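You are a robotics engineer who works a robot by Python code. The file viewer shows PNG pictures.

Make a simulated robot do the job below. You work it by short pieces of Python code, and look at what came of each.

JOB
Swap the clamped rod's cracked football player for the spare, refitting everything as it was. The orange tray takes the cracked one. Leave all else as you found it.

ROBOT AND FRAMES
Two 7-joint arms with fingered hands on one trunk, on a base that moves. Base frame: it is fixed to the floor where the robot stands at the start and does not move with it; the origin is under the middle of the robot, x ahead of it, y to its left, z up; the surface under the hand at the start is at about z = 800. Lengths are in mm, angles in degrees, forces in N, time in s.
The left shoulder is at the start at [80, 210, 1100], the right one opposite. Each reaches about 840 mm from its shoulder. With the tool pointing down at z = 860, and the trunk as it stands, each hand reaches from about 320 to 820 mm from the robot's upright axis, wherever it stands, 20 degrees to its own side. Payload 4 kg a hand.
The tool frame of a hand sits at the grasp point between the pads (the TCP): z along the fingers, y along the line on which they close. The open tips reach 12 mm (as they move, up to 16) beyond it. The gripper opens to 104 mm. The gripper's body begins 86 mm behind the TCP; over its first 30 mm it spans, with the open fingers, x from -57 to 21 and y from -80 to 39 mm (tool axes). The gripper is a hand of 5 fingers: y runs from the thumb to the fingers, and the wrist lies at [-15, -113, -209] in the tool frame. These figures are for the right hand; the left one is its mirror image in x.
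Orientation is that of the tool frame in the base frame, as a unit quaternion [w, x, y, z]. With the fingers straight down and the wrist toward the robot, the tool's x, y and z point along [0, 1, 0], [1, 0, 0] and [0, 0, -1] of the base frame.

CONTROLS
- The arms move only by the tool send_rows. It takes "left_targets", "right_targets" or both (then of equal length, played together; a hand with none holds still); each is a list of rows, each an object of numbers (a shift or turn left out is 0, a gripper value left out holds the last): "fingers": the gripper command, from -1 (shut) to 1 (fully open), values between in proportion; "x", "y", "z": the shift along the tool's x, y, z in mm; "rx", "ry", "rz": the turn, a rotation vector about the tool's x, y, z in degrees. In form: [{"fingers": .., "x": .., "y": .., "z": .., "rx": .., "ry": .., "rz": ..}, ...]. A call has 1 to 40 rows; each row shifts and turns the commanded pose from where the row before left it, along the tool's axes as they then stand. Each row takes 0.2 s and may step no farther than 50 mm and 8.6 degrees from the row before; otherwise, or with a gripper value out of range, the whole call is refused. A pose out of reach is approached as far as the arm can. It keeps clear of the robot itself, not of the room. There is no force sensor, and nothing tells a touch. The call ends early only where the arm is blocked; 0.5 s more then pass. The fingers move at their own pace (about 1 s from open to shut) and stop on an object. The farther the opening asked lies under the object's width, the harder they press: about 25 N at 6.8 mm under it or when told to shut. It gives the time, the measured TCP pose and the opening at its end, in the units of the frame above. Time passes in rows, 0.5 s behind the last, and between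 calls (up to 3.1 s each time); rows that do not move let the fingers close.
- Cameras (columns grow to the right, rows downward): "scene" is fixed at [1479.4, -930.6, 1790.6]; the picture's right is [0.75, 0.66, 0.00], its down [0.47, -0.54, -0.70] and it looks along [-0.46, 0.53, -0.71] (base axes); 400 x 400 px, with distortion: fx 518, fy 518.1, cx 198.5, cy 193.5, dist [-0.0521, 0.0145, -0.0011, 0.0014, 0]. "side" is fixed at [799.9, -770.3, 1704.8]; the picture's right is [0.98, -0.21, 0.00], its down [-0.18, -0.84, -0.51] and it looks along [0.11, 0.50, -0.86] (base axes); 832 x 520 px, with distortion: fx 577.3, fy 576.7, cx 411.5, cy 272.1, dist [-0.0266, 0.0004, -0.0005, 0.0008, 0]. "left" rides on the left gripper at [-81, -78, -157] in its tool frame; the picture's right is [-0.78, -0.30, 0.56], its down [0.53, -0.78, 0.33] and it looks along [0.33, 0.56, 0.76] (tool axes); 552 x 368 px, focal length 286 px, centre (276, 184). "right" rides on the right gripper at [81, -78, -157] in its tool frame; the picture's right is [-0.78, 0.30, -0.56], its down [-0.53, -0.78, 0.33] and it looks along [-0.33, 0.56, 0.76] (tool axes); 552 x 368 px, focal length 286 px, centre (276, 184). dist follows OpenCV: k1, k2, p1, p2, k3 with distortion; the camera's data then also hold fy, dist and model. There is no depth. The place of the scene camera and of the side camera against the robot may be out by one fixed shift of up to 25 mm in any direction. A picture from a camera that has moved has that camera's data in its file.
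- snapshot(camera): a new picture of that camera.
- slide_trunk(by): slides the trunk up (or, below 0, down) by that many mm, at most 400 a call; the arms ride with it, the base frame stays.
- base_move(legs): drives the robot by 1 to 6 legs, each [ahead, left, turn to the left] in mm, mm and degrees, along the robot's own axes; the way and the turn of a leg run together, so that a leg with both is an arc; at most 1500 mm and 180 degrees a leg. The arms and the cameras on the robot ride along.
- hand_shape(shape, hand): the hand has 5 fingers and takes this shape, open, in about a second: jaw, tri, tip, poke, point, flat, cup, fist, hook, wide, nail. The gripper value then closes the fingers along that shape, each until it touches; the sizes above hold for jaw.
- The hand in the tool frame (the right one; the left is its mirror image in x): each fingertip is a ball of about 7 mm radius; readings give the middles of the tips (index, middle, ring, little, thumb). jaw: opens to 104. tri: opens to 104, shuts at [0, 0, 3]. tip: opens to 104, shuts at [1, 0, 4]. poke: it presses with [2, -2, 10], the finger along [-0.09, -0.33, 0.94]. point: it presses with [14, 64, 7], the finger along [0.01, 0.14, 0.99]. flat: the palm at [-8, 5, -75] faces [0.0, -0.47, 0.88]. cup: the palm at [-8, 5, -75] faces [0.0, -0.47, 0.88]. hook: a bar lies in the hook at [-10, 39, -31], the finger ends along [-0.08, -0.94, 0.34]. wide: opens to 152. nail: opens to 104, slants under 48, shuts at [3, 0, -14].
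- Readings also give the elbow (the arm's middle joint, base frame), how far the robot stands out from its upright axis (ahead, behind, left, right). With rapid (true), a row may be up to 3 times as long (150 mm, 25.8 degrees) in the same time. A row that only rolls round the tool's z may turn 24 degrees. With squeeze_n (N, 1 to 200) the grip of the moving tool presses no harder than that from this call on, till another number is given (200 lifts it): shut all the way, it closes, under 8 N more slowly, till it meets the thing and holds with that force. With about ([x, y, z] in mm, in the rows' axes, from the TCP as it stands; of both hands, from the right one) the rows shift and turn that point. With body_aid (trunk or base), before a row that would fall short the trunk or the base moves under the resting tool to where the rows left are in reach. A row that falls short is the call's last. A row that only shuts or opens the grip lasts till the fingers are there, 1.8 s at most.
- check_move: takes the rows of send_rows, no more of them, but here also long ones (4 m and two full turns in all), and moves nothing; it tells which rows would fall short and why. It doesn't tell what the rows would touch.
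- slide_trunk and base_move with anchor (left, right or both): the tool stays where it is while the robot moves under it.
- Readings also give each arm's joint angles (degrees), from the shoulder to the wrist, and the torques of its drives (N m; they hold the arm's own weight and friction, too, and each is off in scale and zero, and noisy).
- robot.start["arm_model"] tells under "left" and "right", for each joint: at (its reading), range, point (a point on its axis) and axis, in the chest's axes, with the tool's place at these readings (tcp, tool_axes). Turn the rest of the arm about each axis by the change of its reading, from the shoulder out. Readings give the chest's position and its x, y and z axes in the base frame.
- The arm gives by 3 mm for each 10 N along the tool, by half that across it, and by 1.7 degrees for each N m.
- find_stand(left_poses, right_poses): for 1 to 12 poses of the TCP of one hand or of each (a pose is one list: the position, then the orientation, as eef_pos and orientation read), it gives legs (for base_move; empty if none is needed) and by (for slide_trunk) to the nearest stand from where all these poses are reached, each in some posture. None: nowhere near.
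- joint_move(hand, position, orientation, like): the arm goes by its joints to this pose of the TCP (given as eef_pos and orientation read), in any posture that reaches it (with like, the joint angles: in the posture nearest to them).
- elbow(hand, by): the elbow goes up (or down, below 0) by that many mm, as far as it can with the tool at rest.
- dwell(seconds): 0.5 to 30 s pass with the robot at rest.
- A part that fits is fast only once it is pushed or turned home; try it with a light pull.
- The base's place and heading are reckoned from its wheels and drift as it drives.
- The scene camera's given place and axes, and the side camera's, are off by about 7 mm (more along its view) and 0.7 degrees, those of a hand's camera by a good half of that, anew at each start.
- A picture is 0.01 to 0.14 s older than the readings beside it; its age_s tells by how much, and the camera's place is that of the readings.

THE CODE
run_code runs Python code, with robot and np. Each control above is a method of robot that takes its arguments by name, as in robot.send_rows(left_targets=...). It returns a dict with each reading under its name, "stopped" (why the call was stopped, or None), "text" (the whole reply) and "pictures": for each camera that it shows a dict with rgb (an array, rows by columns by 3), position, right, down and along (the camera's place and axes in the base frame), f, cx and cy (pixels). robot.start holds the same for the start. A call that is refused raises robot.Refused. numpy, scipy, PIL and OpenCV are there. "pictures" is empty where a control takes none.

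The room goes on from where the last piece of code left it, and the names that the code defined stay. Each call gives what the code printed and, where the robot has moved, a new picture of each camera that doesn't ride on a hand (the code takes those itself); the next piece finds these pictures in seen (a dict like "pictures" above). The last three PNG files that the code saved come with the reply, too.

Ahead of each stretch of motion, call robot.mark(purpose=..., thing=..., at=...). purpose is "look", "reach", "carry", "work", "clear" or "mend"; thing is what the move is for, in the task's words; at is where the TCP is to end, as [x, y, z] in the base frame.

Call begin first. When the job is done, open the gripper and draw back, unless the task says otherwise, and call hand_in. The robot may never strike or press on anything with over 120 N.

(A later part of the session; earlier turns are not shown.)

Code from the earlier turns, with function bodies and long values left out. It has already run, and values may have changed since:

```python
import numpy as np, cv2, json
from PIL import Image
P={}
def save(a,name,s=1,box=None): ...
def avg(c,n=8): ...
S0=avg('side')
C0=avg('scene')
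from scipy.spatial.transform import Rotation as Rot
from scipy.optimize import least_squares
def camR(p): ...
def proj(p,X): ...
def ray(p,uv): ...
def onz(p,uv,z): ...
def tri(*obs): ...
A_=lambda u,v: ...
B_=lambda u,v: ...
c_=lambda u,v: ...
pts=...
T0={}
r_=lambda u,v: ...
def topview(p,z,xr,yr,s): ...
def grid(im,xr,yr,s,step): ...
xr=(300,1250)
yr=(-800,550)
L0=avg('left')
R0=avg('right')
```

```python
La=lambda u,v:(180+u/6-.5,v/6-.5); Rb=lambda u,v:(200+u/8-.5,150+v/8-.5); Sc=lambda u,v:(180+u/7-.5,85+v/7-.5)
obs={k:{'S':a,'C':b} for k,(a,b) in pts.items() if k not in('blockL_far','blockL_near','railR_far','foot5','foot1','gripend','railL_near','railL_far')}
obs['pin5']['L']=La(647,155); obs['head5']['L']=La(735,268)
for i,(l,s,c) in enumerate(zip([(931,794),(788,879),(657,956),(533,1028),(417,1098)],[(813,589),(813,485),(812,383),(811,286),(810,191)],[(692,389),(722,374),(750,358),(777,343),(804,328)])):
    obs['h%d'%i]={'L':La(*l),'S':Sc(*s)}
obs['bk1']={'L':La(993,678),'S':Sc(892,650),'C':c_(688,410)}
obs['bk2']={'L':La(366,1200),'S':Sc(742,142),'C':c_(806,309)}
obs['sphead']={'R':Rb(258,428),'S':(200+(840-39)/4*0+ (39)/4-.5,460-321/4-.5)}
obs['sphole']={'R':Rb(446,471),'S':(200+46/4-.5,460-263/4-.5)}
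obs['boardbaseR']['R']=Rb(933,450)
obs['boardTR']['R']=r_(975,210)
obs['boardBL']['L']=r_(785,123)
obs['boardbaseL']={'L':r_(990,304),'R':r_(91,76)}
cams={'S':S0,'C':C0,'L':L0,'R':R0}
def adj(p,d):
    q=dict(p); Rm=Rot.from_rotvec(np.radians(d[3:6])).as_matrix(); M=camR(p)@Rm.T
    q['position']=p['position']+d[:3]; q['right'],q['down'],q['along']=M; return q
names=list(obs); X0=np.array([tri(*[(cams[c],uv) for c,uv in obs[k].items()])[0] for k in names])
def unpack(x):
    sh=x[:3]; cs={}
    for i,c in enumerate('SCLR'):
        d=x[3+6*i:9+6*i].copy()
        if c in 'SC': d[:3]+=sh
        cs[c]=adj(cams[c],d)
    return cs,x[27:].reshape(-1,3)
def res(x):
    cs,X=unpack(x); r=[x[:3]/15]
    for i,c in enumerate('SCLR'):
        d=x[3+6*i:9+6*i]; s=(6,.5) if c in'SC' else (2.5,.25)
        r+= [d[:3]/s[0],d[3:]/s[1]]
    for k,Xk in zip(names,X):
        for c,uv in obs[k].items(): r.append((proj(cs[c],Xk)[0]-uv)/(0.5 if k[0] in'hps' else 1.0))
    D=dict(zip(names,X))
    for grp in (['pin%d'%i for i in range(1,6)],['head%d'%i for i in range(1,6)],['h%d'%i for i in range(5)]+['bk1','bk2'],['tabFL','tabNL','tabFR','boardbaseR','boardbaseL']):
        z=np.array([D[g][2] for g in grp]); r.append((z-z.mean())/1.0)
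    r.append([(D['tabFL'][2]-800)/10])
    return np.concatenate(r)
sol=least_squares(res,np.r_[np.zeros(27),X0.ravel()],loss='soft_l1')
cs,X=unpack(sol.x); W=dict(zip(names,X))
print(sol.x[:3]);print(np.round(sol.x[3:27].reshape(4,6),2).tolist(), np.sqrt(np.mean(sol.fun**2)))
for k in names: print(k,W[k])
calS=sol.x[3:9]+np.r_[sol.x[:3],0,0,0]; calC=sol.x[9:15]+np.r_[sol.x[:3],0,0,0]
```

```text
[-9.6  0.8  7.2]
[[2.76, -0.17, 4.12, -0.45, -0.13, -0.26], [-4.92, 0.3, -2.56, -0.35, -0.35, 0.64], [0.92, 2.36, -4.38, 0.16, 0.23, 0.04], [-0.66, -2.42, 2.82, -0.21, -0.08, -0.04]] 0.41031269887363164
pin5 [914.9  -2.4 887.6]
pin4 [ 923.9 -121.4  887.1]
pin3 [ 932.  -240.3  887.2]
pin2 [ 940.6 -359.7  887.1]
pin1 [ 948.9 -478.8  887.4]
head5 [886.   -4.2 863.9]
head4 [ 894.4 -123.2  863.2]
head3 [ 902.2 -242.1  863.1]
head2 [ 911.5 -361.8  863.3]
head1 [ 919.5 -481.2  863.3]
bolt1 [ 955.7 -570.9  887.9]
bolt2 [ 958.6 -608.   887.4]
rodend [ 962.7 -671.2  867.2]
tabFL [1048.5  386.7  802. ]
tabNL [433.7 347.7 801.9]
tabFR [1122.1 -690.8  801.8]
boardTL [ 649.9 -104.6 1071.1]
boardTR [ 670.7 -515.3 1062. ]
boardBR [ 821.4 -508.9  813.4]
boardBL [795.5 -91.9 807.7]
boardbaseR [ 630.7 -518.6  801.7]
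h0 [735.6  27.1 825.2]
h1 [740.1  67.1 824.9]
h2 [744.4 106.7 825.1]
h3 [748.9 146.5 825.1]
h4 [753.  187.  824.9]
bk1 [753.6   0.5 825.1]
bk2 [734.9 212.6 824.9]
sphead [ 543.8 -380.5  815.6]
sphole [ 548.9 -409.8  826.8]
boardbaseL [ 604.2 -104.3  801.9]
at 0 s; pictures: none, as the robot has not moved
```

```python
AM=robot.start['arm_model']
def Rz(a): return Rot.from_euler('z',a,degrees=True).as_matrix()
def Rv(v): return Rot.from_rotvec(np.radians(np.array(v,float))).as_matrix()
def q2R(q): return Rot.from_quat([q[1],q[2],q[3],q[0]]).as_matrix()
def R2q(R): q=Rot.from_matrix(R).as_quat(); return [float(q[3]),float(q[0]),float(q[1]),float(q[2])]
RD=np.array([[0,1,0],[1,0,0],[0,0,-1.]]).T
def rod_(ax,a):
    K=np.array([[0,-ax[2],ax[1]],[ax[2],0,-ax[0]],[-ax[1],ax[0],0]]); return np.eye(3)+np.sin(a)*K+(1-np.cos(a))*K@K
def fk(h,q):
    m=AM[h]; R=np.eye(3); t=np.zeros(3); ps=[]
    for i in range(7):
        p=np.array(m['point'][i]); ax=np.array(m['axis'][i]); ax=ax/np.linalg.norm(ax)
        ps.append(R@p+t); Ri=rod_(ax,np.radians(q[i]-m['at'][i]))
        t=R@(p-Ri@p)+t; R=R@Ri
    return R@np.array(m['tcp'])+t, R@np.array(m['tool_axes']).T, np.array(ps)
def ik(h,p,R,stand,q0=None,w=0.02):
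    x,y,hd,zc=stand; Rb_=Rz(hd); o=np.array([x,y,zc])
    pl=Rb_.T@(np.array(p,float)-o); Rl=Rb_.T@R
    rg=np.array(AM[h]['range']); q0=np.array(AM[h]['at']) if q0 is None else np.array(q0)
    q0=np.clip(q0,rg[:,0]+1.1,rg[:,1]-1.1)
    def f(q):
        a,b,_=fk(h,q); return np.r_[a-pl,200*Rot.from_matrix(b@Rl.T).as_rotvec(),w*(q-q0)]
    s=least_squares(f,q0,bounds=(rg[:,0]+1,rg[:,1]-1),max_nfev=60)
    a,b,ps=fk(h,s.x)
    return s.x,np.linalg.norm(s.fun[:6]),ps@Rb_.T+o
# board as point cloud
bBL,bBR,bTL,bTR=W['boardBL'],W['boardBR'],W['boardTL'],W['boardTR']
BC=np.array([(bBL*(1-u)+bBR*u)*(1-v)+(bTL*(1-u)+bTR*u)*v for u in np.linspace(0,1,30) for v in np.linspace(0,1,22)])
def segd(a,b,C=BC):
    d=b-a; t=np.clip((C-a)@d/(d@d),0,1); return np.linalg.norm(C-a-t[:,None]*d,axis=1).min()
YAW=4.1
def ori(yaw,ty=0,tx=0): return Rz(yaw)@RD@Rv([0,ty,0])@Rv([tx,0,0])
rodx=lambda y:915-0.0715*(y+2.4)
tests={'gripoff':([rodx(330),330,865],ori(YAW)),'black':([rodx(28),28,865],ori(YAW)),'pin3':([932,-240,885],ori(YAW-45)),'pin3b':([932,-240,885],ori(YAW-90)),'pin3c':([932,-240,885],ori(YAW)),
'pl3':([952,-239,865],ori(YAW-90)),'ploff':([rodx(290)+20,290,865],ori(YAW-90)),'hole':([745,107,850],ori(YAW-45)),'tray':([600,70,830],ori(-10)),'park':([830,250,815],ori(YAW)),'parkpl':([640,270,815],ori(YAW-90)),'parkpl2':([830,50,815],ori(YAW-90))}
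for stand in [(290,0,0,1200),(290,0,-20,1200),(290,0,-40,1200),(290,0,-30,1280)]:
    print(stand)
    for k,(p,R) in tests.items():
        q,e,ps=ik('left',p,R,stand)
        print('  %-8s e=%5.1f'%(k,e),q.round(0),'elb',ps[3].round(0),'sw %d'%np.linalg.norm(ps[5]-ps[1]),'clr fore %d hand %d'%(segd(ps[4],ps[5]),segd(ps[5],np.array(p,float))))
```

```text
(290, 0, 0, 1200)
  gripoff  e=  0.0 [  0.  38.  26.  76.  -3. -76. -23.] elb [537. 203. 952.] sw 446 clr fore 356 hand 436
  black    e=  0.0 [-28.  42.  11.  66. -21. -73.  22.] elb [531. 118. 966.] sw 482 clr fore 170 hand 177
  pin3     e= 15.4 [-37.  78.  17.   3. -13. -41.  -6.] elb [ 594.   31. 1119.] sw 598 clr fore 94 hand 147
  pin3b    e= 50.2 [-32.  78.  32.   3.   3. -52. -68.] elb [ 607.   48. 1122.] sw 598 clr fore 130 hand 147
  pin3c    e= 30.5 [-44.  78.   0.   3. -33. -53.  61.] elb [ 574.   10. 1117.] sw 598 clr fore 53 hand 127
  pl3      e= 64.7 [-31.  76.  33.   3.   4. -48. -71.] elb [ 607.   52. 1113.] sw 598 clr fore 129 hand 157
  ploff    e=  0.7 [  18.   77.   32.    3.    3.  -91. -109.] elb [ 644.  292. 1114.] sw 598 clr fore 448 hand 403
  hole     e=  0.0 [-20.  13.  18. 105.  19. -88. -36.] elb [412. 189. 904.] sw 333 clr fore 296 hand 202
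  tray     e=  0.0 [-35. -19.  -5. 128. -19. -76.  28.] elb [275. 278. 922.] sw 229 clr fore 264 hand 231
  park     e=  0.0 [-12.  19.  25.  91.  -2. -72. -10.] elb [446. 186. 911.] sw 393 clr fore 340 hand 343
  parkpl   e=  0.0 [  70.   19.  -47.   96.   53. -114.  -91.] elb [383. 294. 911.] sw 373 clr fore 469 hand 388
  parkpl2  e=  0.0 [-17.  41.  21.  59.  23. -95. -83.] elb [543. 152. 963.] sw 503 clr fore 261 hand 146
(290, 0, -20, 1200)
  gripoff  e=  0.0 [ 18.  32.  39.  89.   0. -83. -34.] elb [581. 154. 938.] sw 399 clr fore 318 hand 436
  black    e=  0.0 [-16.  30.  21.  87. -21. -79.  15.] elb [540.  88. 931.] sw 408 clr fore 160 hand 177
  pin3     e=  0.0 [-23.  58.  14.  43.  -7. -63.  -9.] elb [ 609.    2. 1024.] sw 543 clr fore 64 hand 147
  pin3b    e=  0.1 [-13.  76.  30.   9.   5. -66. -67.] elb [ 670.    8. 1110.] sw 594 clr fore 140 hand 147
  pin3c    e=  0.0 [-28.  64.   5.  31. -33. -71.  53.] elb [ 608.  -22. 1050.] sw 567 clr fore 30 hand 147
  pl3      e= 11.2 [-11.  76.  32.   3.   3. -59. -69.] elb [ 677.   17. 1114.] sw 598 clr fore 148 hand 157
  ploff    e=  0.0 [  37.   59.   26.   38.   12. -111. -111.] elb [ 676.  236. 1032.] sw 553 clr fore 403 hand 403
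  hole     e=  0.0 [ -5.  -0.  30. 118.  26. -90. -39.] elb [415. 170. 900.] sw 274 clr fore 294 hand 202
  tray     e=  0.0 [-25. -40.  -3. 137. -25. -68.  40.] elb [288. 319. 982.] sw 183 clr fore 264 hand 231
  park     e=  0.0 [  2.   9.  39. 103.   5. -75. -18.] elb [463. 149. 902.] sw 342 clr fore 321 hand 343
  parkpl   e=  0.0 [ -53.  -25.  101.  102.   64. -113.  -95.] elb [381. 285. 926.] sw 347 clr fore 462 hand 388
  parkpl2  e=  0.0 [  -0.   29.   28.   79.   24. -104.  -84.] elb [555. 118. 930.] sw 438 clr fore 241 hand 146
(290, 0, -40, 1200)
  gripoff  e=  0.0 [ 43.  33.  49.  92.   2. -89. -48.] elb [640. 104. 942.] sw 389 clr fore 279 hand 436
  black    e=  0.0 [ -2.  21.  35. 102. -18. -82.   6.] elb [544.  42. 914.] sw 346 clr fore 141 hand 177
  pin3     e=  0.0 [ -8.  43.  21.  70.  -7. -75. -14.] elb [609. -36. 970.] sw 469 clr fore 33 hand 147
  pin3b    e=  0.0 [  1.  55.  26.  51.  13. -87. -65.] elb [ 662.  -41. 1012.] sw 523 clr fore 86 hand 147
  pin3c    e=  0.0 [-14.  47.  14.  63. -36. -81.  42.] elb [603. -56. 981.] sw 491 clr fore 6 hand 147
  pl3      e=  0.0 [  4.  57.  26.  43.  12. -82. -68.] elb [ 676.  -38. 1023.] sw 544 clr fore 101 hand 157
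  ploff    e=  0.0 [  75.   54.   -4.   45.   38. -114. -108.] elb [ 673.  247. 1008.] sw 539 clr fore 403 hand 403
  hole     e=  0.0 [ 16. -10.  43. 124.  38. -93. -48.] elb [418. 126. 907.] sw 245 clr fore 285 hand 202
  tray     e=  4.5 [-16. -65.  -0. 141. -32. -54.  60.] elb [ 328.  344. 1091.] sw 160 clr fore 258 hand 231
  park     e=  0.0 [ 19.   6.  56. 107.  14. -79. -32.] elb [499.  88. 901.] sw 324 clr fore 276 hand 343
  parkpl   e=  0.0 [ -22.  -35.   97.   98.   71. -114. -104.] elb [388. 250. 951.] sw 361 clr fore 436 hand 388
  parkpl2  e=  0.0 [  19.   23.   39.   90.   24. -113.  -92.] elb [575.  63. 917.] sw 396 clr fore 203 hand 146
(290, 0, -30, 1280)
  gripoff  e=  0.0 [ 28.  25.  46.  83.   6. -72. -43.] elb [ 575.  126. 1002.] sw 422 clr fore 299 hand 436
  black    e=  0.0 [-10.  18.  28.  87. -19. -67.  16.] elb [515.  89. 989.] sw 409 clr fore 161 hand 177
  pin3     e=  0.0 [-15.  45.  17.  50.  -6. -57. -11.] elb [ 600.   -1. 1056.] sw 527 clr fore 66 hand 147
  pin3b    e=  0.0 [ -5.  60.  27.  24.  11. -67. -71.] elb [ 662.   -9. 1116.] sw 578 clr fore 131 hand 147
  pin3c    e=  0.0 [-20.  50.   8.  40. -36. -67.  55.] elb [ 602.  -24. 1074.] sw 550 clr fore 35 hand 147
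  pl3      e=  1.6 [  1.  69.  34.   3.   5. -56. -76.] elb [ 695.    1. 1155.] sw 598 clr fore 167 hand 157
  ploff    e=  0.0 [  52.   54.   28.   32.    9. -103. -120.] elb [ 683.  221. 1091.] sw 565 clr fore 402 hand 403
  hole     e=  0.0 [  4. -14.  32. 111.  34. -73. -47.] elb [376. 174. 993.] sw 306 clr fore 295 hand 202
  tray     e=  0.0 [-13. -51.  -3. 124. -31. -46.  51.] elb [ 284.  313. 1106.] sw 245 clr fore 264 hand 231
  park     e=  0.0 [  9.  -0.  45.  95.  14. -60. -23.] elb [444. 136. 980.] sw 377 clr fore 309 hand 343
  parkpl   e=  0.0 [ -30.  -20.   94.   90.   53. -109. -114.] elb [395. 222. 998.] sw 396 clr fore 415 hand 388
  parkpl2  e=  0.0 [  8.  21.  35.  74.  25. -96. -95.] elb [545.  99. 994.] sw 453 clr fore 228 hand 146
at 0 s; pictures: none, as the robot has not moved
```

```python
st=robot.start
print(repr(st['right_orientation']),repr(st['right_eef_pos']),list(P['right']['right']))
F=180+YAW
tests={'gripoff':([rodx(330),330,865],ori(F)),'black':([rodx(28),28,865],ori(F)),'pin3':([932,-240,885],ori(F+45)),'pin3b':([932,-240,885],ori(F+90)),'pin3c':([932,-240,885],ori(F)),
'pl3':([952,-239,865],ori(F+90)),'ploff':([rodx(290)+20,290,865],ori(F+90)),'hole':([745,107,850],ori(F+45)),'tray':([600,70,830],ori(F+10)),'park':([810,250,815],ori(F)),'parkpl':([700,290,815],ori(F+45)),'parkpl2':([830,50,815],ori(F+90))}
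for stand in [(1320,40,F,1200),(1300,0,F+10,1230),(1280,50,F,1280)]:
    print(stand)
    for k,(p,R) in tests.items():
        q,e,ps=ik('right',p,R,stand)
        print('  %-8s e=%5.1f'%(k,e),q.round(0),'elb',ps[3].round(0),'sw %d'%np.linalg.norm(ps[5]-ps[1]))
```

```text
[-0.001, 0.707, 0.707, 0.0] [451.9, -367.1, 979.5] [np.float64(0.2974), np.float64(-0.777), np.float64(0.5548)]
(1320, 40, 184.1, 1200)
  gripoff  e=  0.0 [ 58.   5. -29. 117.  19. -88. -23.] elb [1229.  257.  900.] sw 280
  black    e=  0.0 [ 18.  22. -68. 111.  -9. -96.  50.] elb [1132.  285.  919.] sw 306
  pin3     e=  0.0 [-26.  52. -53.  71.  20. -73.  33.] elb [1023.  141. 1005.] sw 464
  pin3b    e=  0.0 [-24.  55. -45.  60.  53. -69. -29.] elb [1013.  143. 1016.] sw 500
  pin3c    e=  0.0 [-41.  59. -53.  58.   7. -93.  80.] elb [1040.   78. 1034.] sw 506
  pl3      e=  0.0 [-24.  51. -47.  63.  52. -67. -27.] elb [1021.  150. 1003.] sw 491
  ploff    e=  0.0 [  63.   33.  -47.   91.   66. -114.  -84.] elb [1160.  381.  942.] sw 393
  hole     e=  0.0 [ 26.  40. -44.  77.  44. -72. -26.] elb [1065.  323.  961.] sw 445
  tray     e=  0.0 [  2.  60. -40.  34.  27. -51.  13.] elb [ 976.  245. 1036.] sw 561
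  park     e=  0.0 [ 47.  13. -43. 100.  10. -73.  -1.] elb [1198.  289.  905.] sw 354
  parkpl   e=  0.0 [ 36.  46. -32.  54.  54. -74. -59.] elb [1059.  360.  981.] sw 517
  parkpl2  e=  0.0 [ 20.  38. -45.  71.  60. -84. -66.] elb [1064.  303.  956.] sw 463
(1300, 0, 194.1, 1230)
  gripoff  e=  0.0 [ 69.  -1. -10. 115.  27. -89. -43.] elb [1190.  166.  931.] sw 287
  black    e=  0.0 [ 21. -13. -42. 122. -26. -79.  25.] elb [1258.  188.  942.] sw 253
  pin3     e=  0.0 [ -7.  37. -59.  89.  12. -78.  36.] elb [1005.  136.  987.] sw 397
  pin3b    e=  0.0 [ -3.  41. -53.  81.  47. -71. -23.] elb [989. 145. 997.] sw 431
  pin3c    e=  0.0 [ -24.   45.  -57.   78.   -0. -101.   83.] elb [1003.   69. 1011.] sw 442
  pl3      e=  0.0 [ -2.  38. -56.  82.  45. -69. -22.] elb [1001.  152.  987.] sw 425
  ploff    e=  0.0 [  95.   33.  -62.   91.   69. -114.  -95.] elb [1168.  341.  974.] sw 390
  hole     e=  0.0 [ 48.  26. -43.  88.  41. -77. -37.] elb [1084.  262.  955.] sw 404
  tray     e=  0.0 [ 25.  45. -41.  56.  22. -56.  10.] elb [ 979.  234. 1008.] sw 510
  park     e=  0.0 [ 57.   0. -24. 104.  15. -70. -24.] elb [1191.  178.  930.] sw 337
  parkpl   e=  0.0 [ 56.  39. -30.  59.  52. -79. -68.] elb [1051.  308.  986.] sw 502
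  parkpl2  e=  0.0 [ 45.  25. -47.  83.  54. -90. -74.] elb [1084.  254.  953.] sw 421
(1280, 50, 184.1, 1280)
  gripoff  e=  0.0 [ 51. -12. -16. 114.  19. -72. -38.] elb [1247.  197.  991.] sw 294
  black    e=  0.0 [ 15.  -3. -61. 105. -28. -77.  44.] elb [1214.  265.  981.] sw 331
  pin3     e=  0.0 [-30.  44. -56.  67.  13. -64.  40.] elb [1013.  153. 1057.] sw 479
  pin3b    e=  0.0 [-27.  47. -49.  57.  50. -59. -28.] elb [1000.  157. 1067.] sw 507
  pin3c    e=  0.0 [-47.  53. -55.  51.   4. -86.  88.] elb [1029.   83. 1090.] sw 525
  pl3      e=  0.0 [-27.  44. -51.  59.  48. -56. -26.] elb [1009.  163. 1057.] sw 503
  ploff    e=  0.0 [  67.   16.  -45.   91.   49. -113.  -99.] elb [1168.  322.  989.] sw 391
  hole     e=  0.0 [ 30.  28. -50.  78.  39. -63. -30.] elb [1079.  323. 1009.] sw 442
  tray     e=  0.0 [  2.  50. -43.  37.  21. -44.  18.] elb [ 968.  256. 1076.] sw 556
  park     e=  0.0 [ 44.  -3. -34.  96.   6. -58. -12.] elb [1218.  242.  982.] sw 370
  parkpl   e=  0.0 [ 39.  36. -35.  55.  53. -67. -64.] elb [1062.  356. 1028.] sw 514
  parkpl2  e=  0.0 [ 22.  28. -50.  70.  56. -75. -71.] elb [1069.  308. 1010.] sw 468
at 0 s; pictures: none, as the robot has not moved
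```

```python
def oriL(h,yaw,lean):  # lean>0: camera side goes down, little finger side goes up
    return Rz(yaw)@RD@Rv([0,-lean if h=='right' else lean,0])
for h in('right','left'):
    R=oriL(h,0,20); print(h,'cam',R@np.array([81 if h=='right' else -81,-78,-157]))
def swivels(h,p,R,stand):
    out=[]
    s=1 if h=='right' else -1
    for q0 in ([30,30,-10*s,80,20*s,-80,0],[30,35,-45*s,80,30*s,-80,0],[20,50,-75*s,80,30*s,-80,0]):
        q,e,ps=ik(h,p,R,stand,q0,w=0.01); out.append((q,e,ps))
    return out
for stand in [(1300,80,F,1250),(1300,120,F+10,1250),(1330,80,F+10,1220),(1350,120,F+20,1250)]:
    print(stand)
    for lean in (0,20):
      for k,p in {'pl3':[952,-239,865],'pl5':[935,0,865],'ploff':[rodx(275)+20,275,865]}.items():
        o=swivels('right',p,oriL('right',F+90,lean),stand)
        print('  lean',lean,'%-6s'%k,' | '.join('e%.0f j4 %d j6 %d j7 %d ez %d'%(e,q[3],q[5],q[6],ps[3][2]) for q,e,ps in o))
```

```text
right cam [-78.  129.8 119.8]
left cam [ -78.  -129.8  119.8]
(1300, 80, 184.1, 1250)
  lean 0 pl3    e0 j4 50 j6 -61 j7 -33 ez 1035 | e0 j4 50 j6 -57 j7 -28 ez 1054 | e0 j4 50 j6 -53 j7 -24 ez 1073
  lean 0 pl5    e0 j4 92 j6 -84 j7 -50 ez 962 | e0 j4 92 j6 -78 j7 -44 ez 978 | e0 j4 92 j6 -69 j7 -37 ez 1006
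  lean 0 ploff  e0 j4 94 j6 -113 j7 -89 ez 958 | e0 j4 94 j6 -109 j7 -86 ez 963 | e0 j4 94 j6 -98 j7 -80 ez 991
  lean 20 pl3    e0 j4 63 j6 -55 j7 -21 ez 1017 | e0 j4 63 j6 -51 j7 -12 ez 1042 | e0 j4 63 j6 -48 j7 -4 ez 1070
  lean 20 pl5    e0 j4 104 j6 -72 j7 -60 ez 950 | e0 j4 104 j6 -69 j7 -54 ez 955 | e0 j4 104 j6 -51 j7 -21 ez 1038
  lean 20 ploff  e0 j4 107 j6 -106 j7 -110 ez 950 | e0 j4 107 j6 -106 j7 -110 ez 950 | e0 j4 107 j6 -68 j7 -89 ez 1039
(1300, 120, 194.1, 1250)
  lean 0 pl3    e0 j4 50 j6 -60 j7 -28 ez 1035 | e0 j4 50 j6 -56 j7 -22 ez 1053 | e0 j4 50 j6 -51 j7 -18 ez 1073
  lean 0 pl5    e0 j4 96 j6 -83 j7 -46 ez 957 | e0 j4 96 j6 -78 j7 -39 ez 969 | e0 j4 96 j6 -68 j7 -30 ez 1002
  lean 0 ploff  e0 j4 102 j6 -113 j7 -88 ez 952 | e0 j4 102 j6 -113 j7 -88 ez 952 | e0 j4 102 j6 -89 j7 -74 ez 1012
  lean 20 pl3    e0 j4 61 j6 -55 j7 -16 ez 1019 | e0 j4 61 j6 -53 j7 -8 ez 1038 | e0 j4 61 j6 -49 j7 0 ez 1071
  lean 20 pl5    e0 j4 107 j6 -70 j7 -55 ez 950 | e0 j4 107 j6 -70 j7 -53 ez 950 | e0 j4 107 j6 -53 j7 -11 ez 1036
  lean 20 ploff  e0 j4 114 j6 -104 j7 -110 ez 954 | e0 j4 114 j6 -106 j7 -111 ez 954 | e0 j4 114 j6 -46 j7 -82 ez 1117
(1330, 80, 194.1, 1220)
  lean 0 pl3    e0 j4 59 j6 -68 j7 -30 ez 999 | e0 j4 59 j6 -63 j7 -24 ez 1019 | e0 j4 59 j6 -58 j7 -20 ez 1041
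  lean 0 pl5    e0 j4 98 j6 -92 j7 -50 ez 931 | e0 j4 98 j6 -85 j7 -43 ez 945 | e0 j4 98 j6 -76 j7 -36 ez 976
  lean 0 ploff  e0 j4 97 j6 -113 j7 -83 ez 940 | e0 j4 97 j6 -113 j7 -83 ez 940 | e0 j4 97 j6 -106 j7 -79 ez 957
  lean 20 pl3    e0 j4 71 j6 -61 j7 -21 ez 982 | e0 j4 71 j6 -58 j7 -12 ez 1008 | e0 j4 71 j6 -54 j7 -4 ez 1039
  lean 20 pl5    e0 j4 111 j6 -79 j7 -61 ez 920 | e0 j4 111 j6 -78 j7 -58 ez 921 | e0 j4 111 j6 -55 j7 -22 ez 1017
  lean 20 ploff  e0 j4 109 j6 -113 j7 -108 ez 920 | e0 j4 109 j6 -112 j7 -107 ez 920 | e0 j4 109 j6 -110 j7 -106 ez 920
(1350, 120, 204.1, 1250)
  lean 0 pl3    e0 j4 54 j6 -63 j7 -31 ez 1026 | e0 j4 54 j6 -58 j7 -25 ez 1044 | e0 j4 54 j6 -53 j7 -21 ez 1065
  lean 0 pl5    e0 j4 95 j6 -87 j7 -52 ez 956 | e0 j4 95 j6 -82 j7 -46 ez 965 | e0 j4 95 j6 -71 j7 -37 ez 997
  lean 0 ploff  e0 j4 97 j6 -113 j7 -89 ez 957 | e0 j4 97 j6 -113 j7 -89 ez 957 | e0 j4 97 j6 -108 j7 -85 ez 966
  lean 20 pl3    e0 j4 65 j6 -56 j7 -21 ez 1008 | e0 j4 65 j6 -53 j7 -11 ez 1033 | e0 j4 65 j6 -50 j7 -3 ez 1062
  lean 20 pl5    e0 j4 107 j6 -73 j7 -61 ez 950 | e0 j4 107 j6 -72 j7 -61 ez 950 | e0 j4 107 j6 -49 j7 -15 ez 1054
  lean 20 ploff  e0 j4 109 j6 -107 j7 -112 ez 950 | e0 j4 109 j6 -108 j7 -112 ez 950 | e0 j4 109 j6 -108 j7 -112 ez 950
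at 0 s; pictures: none, as the robot has not moved
```

```python
from scipy.spatial.transform import Slerp
ST=dict(robot.start); CMD={}; FING={'left':1.0,'right':1.0}; LOG=[]; PIC={}
for h in('left','right'): CMD[h]=[np.array(ST[h+'_eef_pos'],float),q2R(ST[h+'_orientation'])]
def upd(r):
    global ST
    ST=r; LOG.append({k:v for k,v in r.items() if k not in('pictures','text')})
    if r.get('stopped'): print('STOPPED:',r['stopped'])
    return r
def meas(h='right'): return np.array(ST[h+'_eef_pos'],float),q2R(ST[h+'_orientation'])
def sync(h): CMD[h]=list(meas(h))
def show(h='right'):
    p,R=meas(h); c,Rc=CMD[h]
    print('t',ST['t'],h,'pos',p,'err',np.round(p-c,2),'rot err',np.round(np.degrees(Rot.from_matrix(R@Rc.T).as_rotvec()),2).tolist(),'w',ST[h+'_gripper_width'])
    print('   q',ST[h+'_joint angles'],'elbow',ST[h+'_elbow'],'chest',ST['chest position'])
    print('   tips',ST[h+'_fingertips'],'tq',ST[h+'_joint torques'])
def g(w): return float(np.clip(w/52-1,-1,1))
def plan(h,wps,v=40,wv=7.5,blend=15,acc=3):
    """wps: list of (p,R|None,width|None). Returns poses per row along a corner-rounded path with eased ends."""
    p0,R0=CMD[h]; ps=[p0];Rs=[R0];fs=[FING[h]]
    for w in wps:
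        ps.append(np.array(w[0],float)); Rs.append(w[1] if len(w)>1 and w[1] is not None else Rs[-1]); fs.append(g(w[2]) if len(w)>2 and w[2] is not None else fs[-1])
    cost=[max(np.linalg.norm(ps[i+1]-ps[i])/v,np.degrees(Rot.from_matrix(Rs[i].T@Rs[i+1]).magnitude())/wv,1e-3) for i in range(len(ps)-1)]
    T=np.r_[0,np.cumsum(cost)]; sl=Slerp(T,Rot.from_matrix(np.array(Rs))); PP=np.array(ps)
    n=max(1,int(np.ceil(T[-1]+min(acc*0.6,T[-1]*1.0))))
    k=np.arange(n)+.5; a=min(acc,n/2+1e-9); sp=np.minimum(1,np.minimum(k/a,(n-k)/a)+.15); s=np.cumsum(sp)/sp.sum()*T[-1]
    out=[]
    for t in s:
        t=min(t,T[-1]); hw=min(blend/v,t,T[-1]-t); tt=np.clip(t+np.linspace(-hw,hw,9),0,T[-1])
        p=np.array([np.interp(tt,T,PP[:,j]).mean() for j in range(3)])
        out.append((p,sl(tt).mean().as_matrix(),float(np.interp(t,T,fs))))
    return out
def torows(h,poses):
    p,R=CMD[h]; rows=[]
    for q,S,f in poses:
        d=R.T@(q-p); r=np.degrees(Rot.from_matrix(R.T@S).as_rotvec())
        row=dict(x=float(d[0]),y=float(d[1]),z=float(d[2]),rx=float(r[0]),ry=float(r[1]),rz=float(r[2]))
        if f is not None: row['fingers']=float(np.clip(f,-1,1))
        rows.append(row); p,R=q,S
    return rows
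def run(plans,**kw):
    n=max(len(v) for v in plans.values())
    for h in plans: plans[h]=list(plans[h])+[plans[h][-1]]*(n-len(plans[h]))
    for i in range(0,n,40):
        r=upd(robot.send_rows(**{h+'_targets':torows(h,pl[i:i+40]) for h,pl in plans.items()},**kw))
        for h,pl in plans.items():
            q,S,f=pl[min(i+40,n)-1]; CMD[h]=[q.copy(),S.copy()]
            if f is not None: FING[h]=f
        if r.get('stopped'):
            print(r['text'][:600])
            for h in plans: sync(h)
            break
    return r
def chk(plans):
    r=robot.check_move(**{h+'_targets':torows(h,pl[:40]) for h,pl in plans.items()}); print('check:',r['text'][:700]); return r
def go(wps,h='right',kw={},**k):
    r=run({h:plan(h,wps,**k)},**kw); show(h); return r
def snap(name,h='right',n=8):
    L=[robot.snapshot(camera=h)['pictures'][h] for i in range(n)]
    p=dict(L[-1]); p['rgb']=np.mean([l['rgb'].astype(np.float32) for l in L],0)
    if h in('left','right'):
        p['tcp']=meas(h); p['cmd']=[CMD[h][0].copy(),CMD[h][1].copy()]; p['tips']=np.array(ST[h+'_fingertips']); p['w']=ST[h+'_gripper_width']
    PIC[name]=p; return p
for k,p,h in(('R0',R0,'right'),('L0',L0,'left')):
    p['tcp']=meas(h); p['tips']=np.array(ST[h+'_fingertips']); PIC[k]=p
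ax=W['sphole']-W['sphead']; ax[2]=0; ax/=np.linalg.norm(ax); yaw_sp=np.degrees(np.arctan2(ax[0],-ax[1])); print(yaw_sp)
gp=W['sphole']+20*ax; gp[2]=821
robot.mark(purpose='reach',thing='spare football player',at=gp.tolist())
upd(robot.hand_shape(shape='tip',hand='right')); show()
pl=plan('right',[(gp+[0,0,55],ori(yaw_sp),60)]); chk({'right':pl})
run({'right':pl}); show()
p=snap('sp1'); save(p['rgb'],'a.png',2.5)
```

```text
10.030914261637058
t 0.9 right pos [ 451.8 -366.8  979.6] err [-0.1  0.3  0.1] rot err [0.0, 0.0, 0.0] w 103.1
   q [54.8, 56.5, -25.5, 107.8, 45.9, -115.5, 3.7] elbow [209.4, -409.1, 919.2] chest [3.4, -2.4, 1099.7]
   tips [[1.0, 58.5, 2.9], [-9.2, -3.1, -43.3], [-24.7, -6.5, -51.9], [-36.6, -7.4, -56.0], [0.6, -58.9, 1.4]] tq [-0.23, 11.22, 1.84, 2.43, -0.06, 0.83, 0.22]
check: every row is in reach
right fingertips at the last pose, as now bent (base frame): [[609.0, -417.0, 875.0], [551.0, -437.0, 921.0], [550.0, -454.0, 930.0], [551.0, -466.0, 934.0], [494.0, -438.0, 876.0]]
t 3.4 right pos [ 552.6 -425.9  876.8] err [0.2 3.6 0.8] rot err [0.03, -0.32, -0.13] w 59.6
   q [56.7, 54.6, -36.1, 78.8, 48.5, -87.3, -19.9] elbow [200.9, -415.0, 912.7] chest [3.6, -2.5, 1099.7]
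   tips [[-0.2, 36.7, 4.8], [-9.3, -4.2, -47.0], [-24.7, -6.9, -55.3], [-36.7, -8.3, -62.1], [-0.3, -38.2, 2.6]] tq [-0.06, 13.78, 3.0, 5.03, 0.3, 0.71, 0.33]
at 3 s; pictures: scene, side, a.png
```

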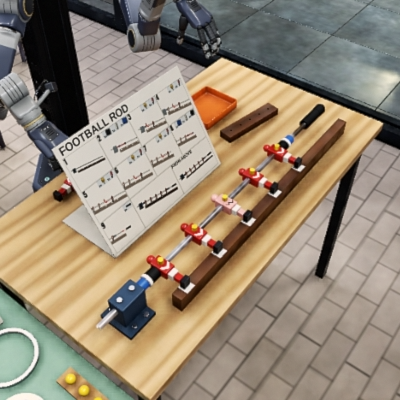

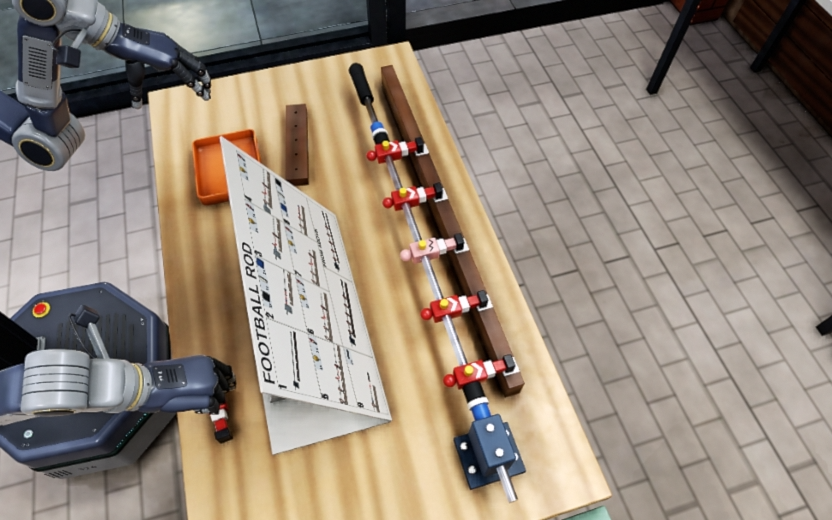

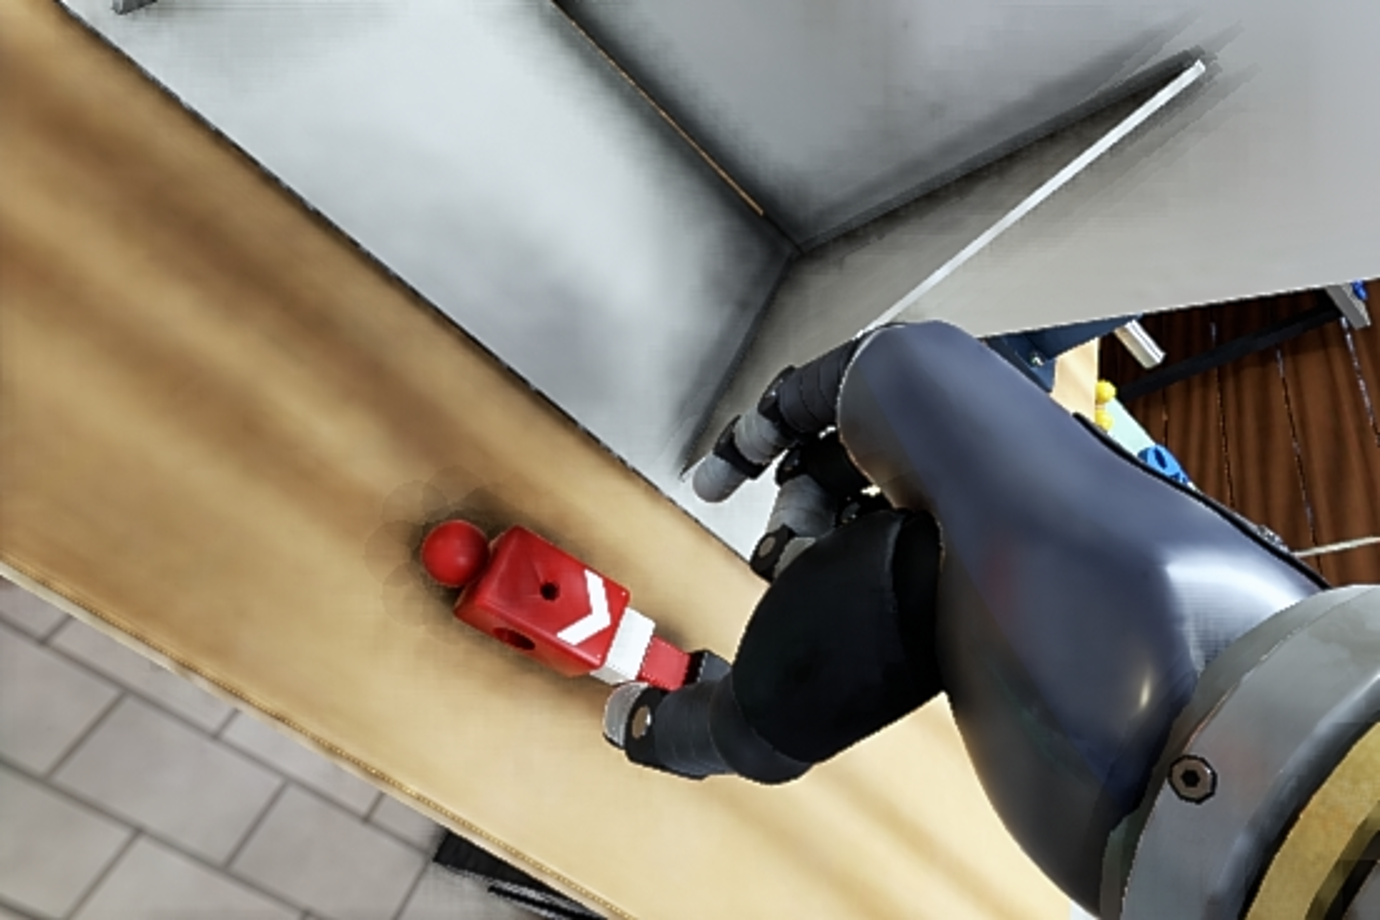

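```python
def mount(p):
    t,R=p['tcp']; return R.T@(p['position']-t), camR(p)@R
for k in('R0','sp1'): print(k,mount(PIC[k])[0],np.round(mount(PIC[k])[1],4).tolist())
r=robot.snapshot(camera='right'); print(r['text'],r['taken']); print(r['pictures']['right']['position'],PIC['sp1']['position'])
p=snap('sp1b')
save(p['rgb'],'a.png',8,(155,180,305,300))
print(np.abs(p['rgb']-PIC['sp1']['rgb']).mean())
```

```text
R0 [  82.8  -78.6 -157.1] [[-0.7762, 0.2966, -0.5563], [-0.535, -0.7767, 0.3323], [-0.3335, 0.5556, 0.7616]]
sp1 [  80.7  -79.  -157.8] [[-0.7758, 0.2963, -0.5571], [-0.5346, -0.7776, 0.3308], [-0.3352, 0.5545, 0.7617]]
taken 
[ 460.  -360.1 1034.1] [ 460.  -360.1 1034.1]
7.6344485
at 3 s; pictures: a.png
```

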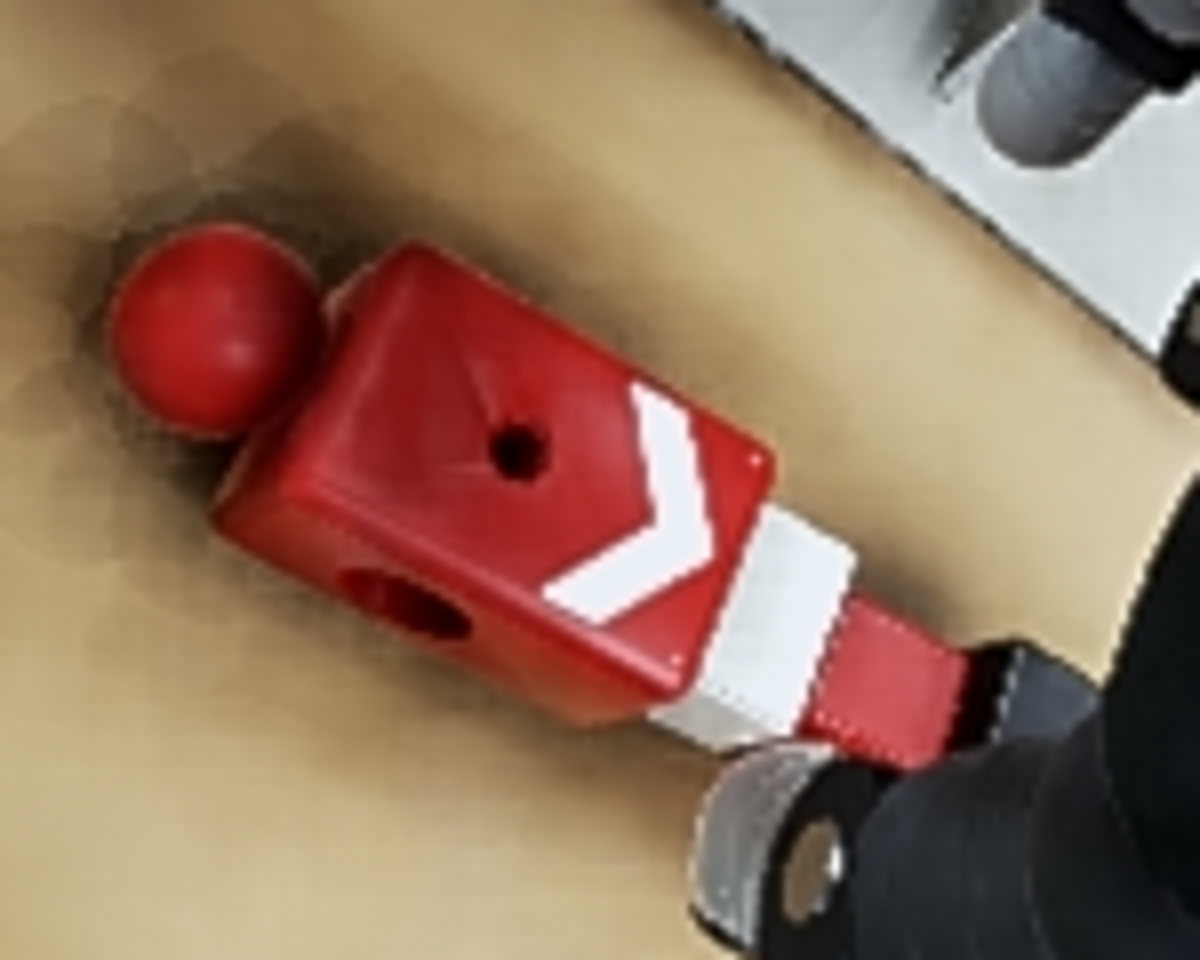

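```python
def cr(box,s): return lambda u,v:(box[0]+u/s-.5,box[1]+v/s-.5)
c1=cr((155,180),8); pA=PIC['R0']; pB=PIC['sp1b']
for nm,a,b in [('head',(258,428),(216,332)),('hole',(446,471),(518,452)),('c1',(505,428),(634,382)),('c3',(562,525),(714,556)),('c4',(497,570),(598,626)),('c5',(478,555),(542,596))]:
    print(nm,tri((pA,Rb(*a)),(pB,c1(*b))), onz(pB,c1(*b),814 if nm=='head' else 827), onz(pA,Rb(*a),814 if nm=='head' else 827))
print('corners',[onz(pB,c1(*b),826.5) for b in [(415,245),(775,455),(680,695),(290,490)]])
print('bottom',[onz(pB,c1(*b),801.5) for b in [(212,520),(580,725)]])
print('base corner',tri((pA,r_(91,76)),(cs['L'],r_(990,304))))
r=robot.check_move(right_targets=[dict(x=0)]); print(r)
```

```text
head (array([ 550.4, -380.2,  800.2]), [0.2, 0.2]) [ 545.3 -378.9  814. ] [ 543.  -376.4  814. ]
hole (array([ 557.9, -411.8,  808.2]), [0.2, 0.2]) [ 549.6 -407.5  827. ] [ 547.5 -404.4  827. ]
c1 (array([ 571.2, -417.9,  809.9]), [0.6, 0.6]) [ 563.3 -413.3  827. ] [ 560.4 -411.2  827. ]
c3 (array([ 566.6, -439.8,  799.3]), [0.3, 0.3]) [ 554.2 -430.2  827. ] [ 550.6 -427.2  827. ]
c4 (array([ 554.3, -433.8,  793.9]), [0.4, 0.4]) [ 541.  -423.8  827. ] [ 537.  -419.1  827. ]
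c5 (array([ 546.4, -422.1,  810.2]), [0.0, 0.0]) [ 539.9 -417.5  827. ] [ 537.5 -415.   827. ]
corners [array([ 559.7, -387.3,  826.5]), array([ 567.4, -430.4,  826.5]), array([ 541. , -434.8,  826.5]), array([ 533.2, -392.1,  826.5])]
bottom [array([ 534.8, -391.6,  801.5]), array([ 541.3, -435.8,  801.5])]
base corner (array([ 602.3, -103.2,  804.1]), [1.0, 1.0])
{'stopped': None, 'text': 'every row is in reach\nright fingertips at the last pose, as now bent (base frame): [[589.0, -422.0, 874.0], [550.0, -438.0, 925.0], [550.0, -454.0, 933.0], [551.0, -466.0, 940.0], [515.0, -435.0, 875.0]]', 'every row is in reach': '', 'right fingertips at the last pose, as now bent (base frame)': [[589.0, -422.0, 874.0], [550.0, -438.0, 925.0], [550.0, -454.0, 933.0], [551.0, -466.0, 940.0], [515.0, -435.0, 875.0]], 'pictures': {}}
at 3 s; pictures: scene, side
```

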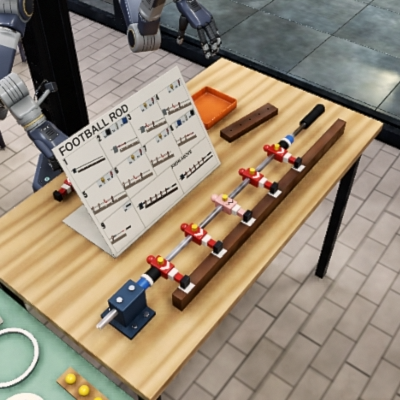

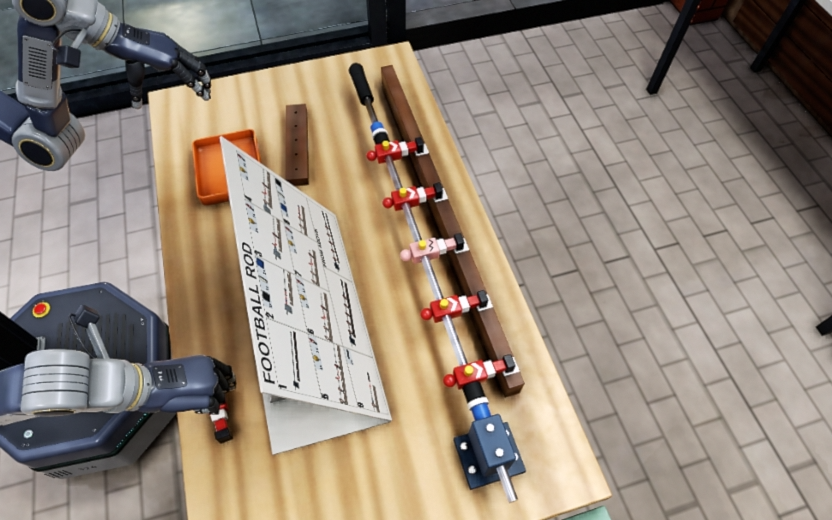

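```python
def view(p,box,s,pts=None,lines=None,circ=None,name='a.png',gamma=1.0):
    im=Image.fromarray(np.clip(255*(np.clip(p['rgb'],0,255)/255.)**gamma,0,255).astype(np.uint8)).crop(box); im=np.array(im.resize((int(im.width*s),int(im.height*s)),Image.BICUBIC))
    T=lambda uv:(np.atleast_2d(uv)+.5-box[:2])*s
    for X,col in (lines or []):
        uv=T(proj(p,X)); cv2.polylines(im,[np.round(uv*16).astype(np.int32)],False,col,1,cv2.LINE_AA,4)
    for X,r in (circ or []):
        d=np.array(X)-p['position']; d/=np.linalg.norm(d); a=np.cross(d,[0,0,1.]);a/=np.linalg.norm(a);b=np.cross(d,a)
        t=np.linspace(0,2*np.pi,40)[:,None]; uv=T(proj(p,X+r*(np.cos(t)*a+np.sin(t)*b))); cv2.polylines(im,[np.round(uv*16).astype(np.int32)],False,(0,255,0),1,cv2.LINE_AA,4)
    if pts is not None:
        for u in T(proj(p,pts)): cv2.drawMarker(im,(int(round(u[0])),int(round(u[1]))),(0,255,255),cv2.MARKER_CROSS,10,1)
    if name: Image.fromarray(im).save(name)
    return im
MNT={'right':(np.array([81,-78,-157.]),mount(PIC['R0'])[1]),'left':(np.array([-81,-78,-157.]),mount(PIC['L0'])[1])}
def tcp_of(p,h='right'):
    R=camR(p).T@MNT[h][1]; return p['position']-R@MNT[h][0],R
def tipsW(p,h='right'):
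    t,R=tcp_of(p,h); return p['tips']@R.T+t
print(tcp_of(pA)[0],tcp_of(pB)[0],CMD['right'][0])
view(pB,(220,150,360,320),6,circ=[(X,7) for X in tipsW(pB)[[0,4]]],name='a.png',gamma=.7)
view(pA,(210,130,380,350),5,circ=[(X,7) for X in tipsW(pA)],name='b.png',gamma=.7)
S1=adj(avg('side'),calS)
view(S1,(160,340,260,460),8,circ=[(X,7) for X in tipsW(pB)[[0,4]]],pts=[W['sphole'],[549.6,-407.5,827]],name='c.png',gamma=.7)
```

```text
[ 451.3 -365.3  979.6] [ 551.5 -426.7  877.6] [ 552.4 -429.5  876. ]
side 0.6895387700681185
at 3 s; pictures: a.png, b.png, c.png
```

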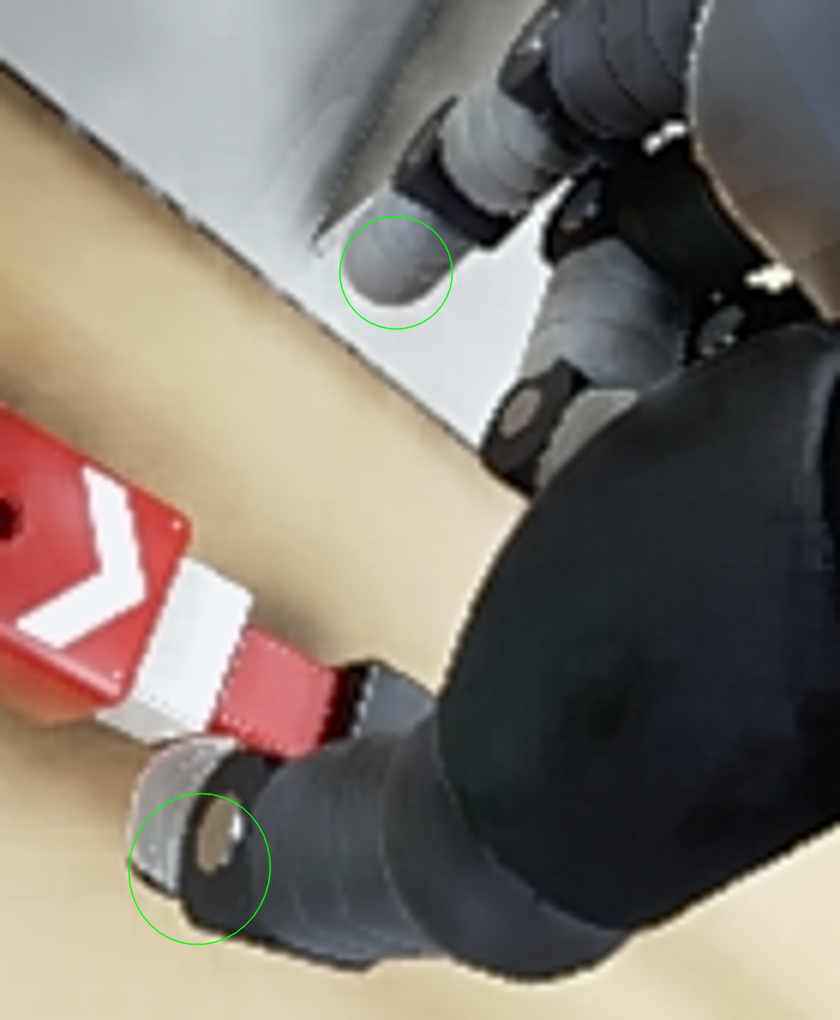

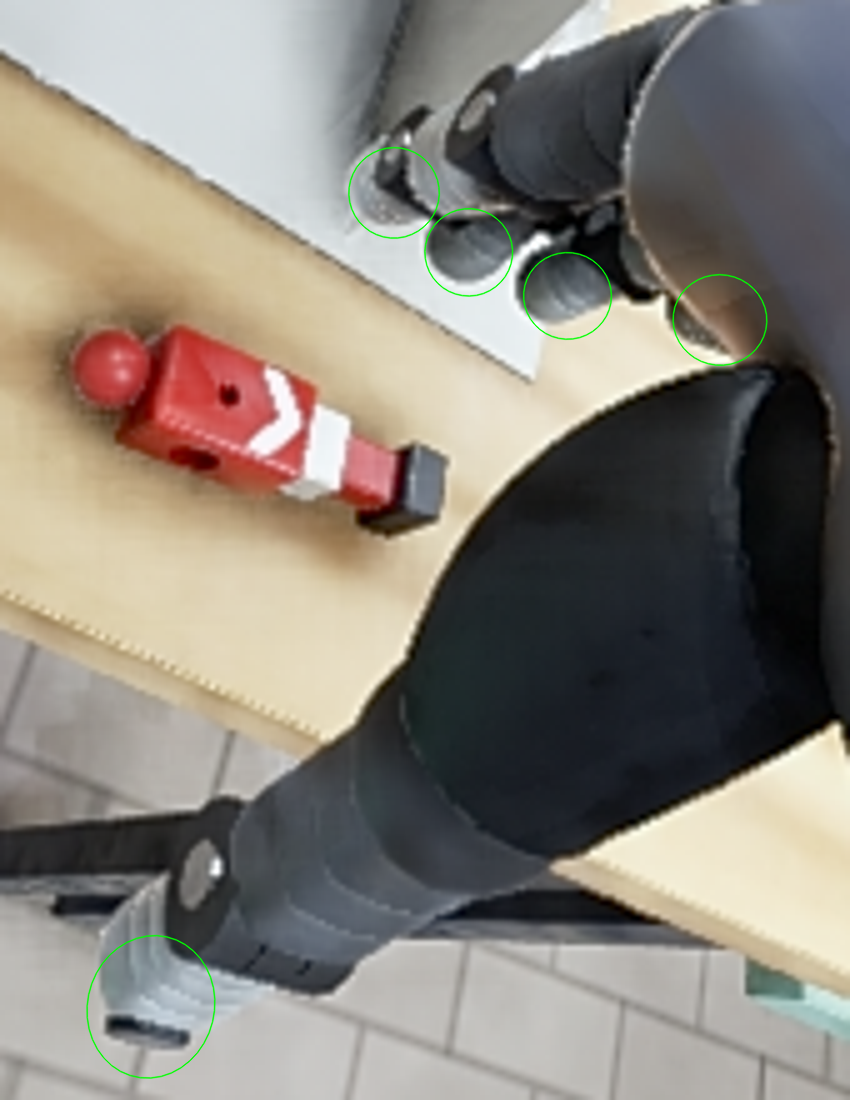

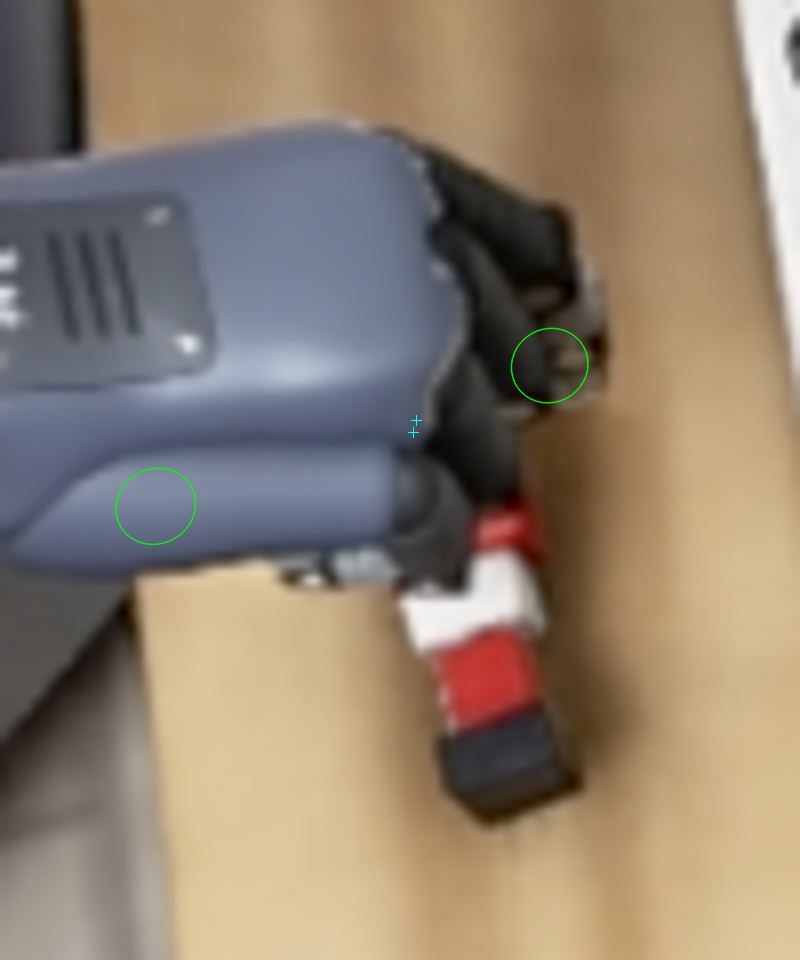

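```python
def grip(w=None,n=None,h='right'):
    kw={} if n is None else {'squeeze_n':n}
    f=-1.0 if w is None else g(w)
    r=run({h:[(CMD[h][0],CMD[h][1],f)]},**kw); show(h); return r
p0=CMD['right'][0].copy()
robot.mark(purpose='reach',thing='spare football player',at=[551,-426,820])
go([(p0+[-0.5,0,-57.3],None,50)],v=25)
p=snap('sp2'); print(tcp_of(p)[0])
view(p,(170,150,370,320),5,circ=[(X,7) for X in tipsW(p)[[0,4]]],name='a.png',gamma=.7)
```

```text
t 4.7 right pos [ 551.3 -426.9  820.2] err [-0.6  2.6  1.5] rot err [0.01, -0.16, -0.05] w 50.1
   q [58.4, 48.3, -39.1, 77.3, 46.6, -80.5, -23.5] elbow [182.4, -397.1, 889.8] chest [3.6, -2.5, 1100.2]
   tips [[0.2, 32.2, 3.8], [-9.3, -4.2, -47.0], [-24.7, -6.9, -55.3], [-35.7, -7.6, -61.7], [-0.1, -33.3, 3.0]] tq [-0.66, 13.02, 2.93, 5.16, 0.3, 0.79, 0.27]
[ 552.7 -427.2  820.7]
at 5 s; pictures: scene, side, a.png
```

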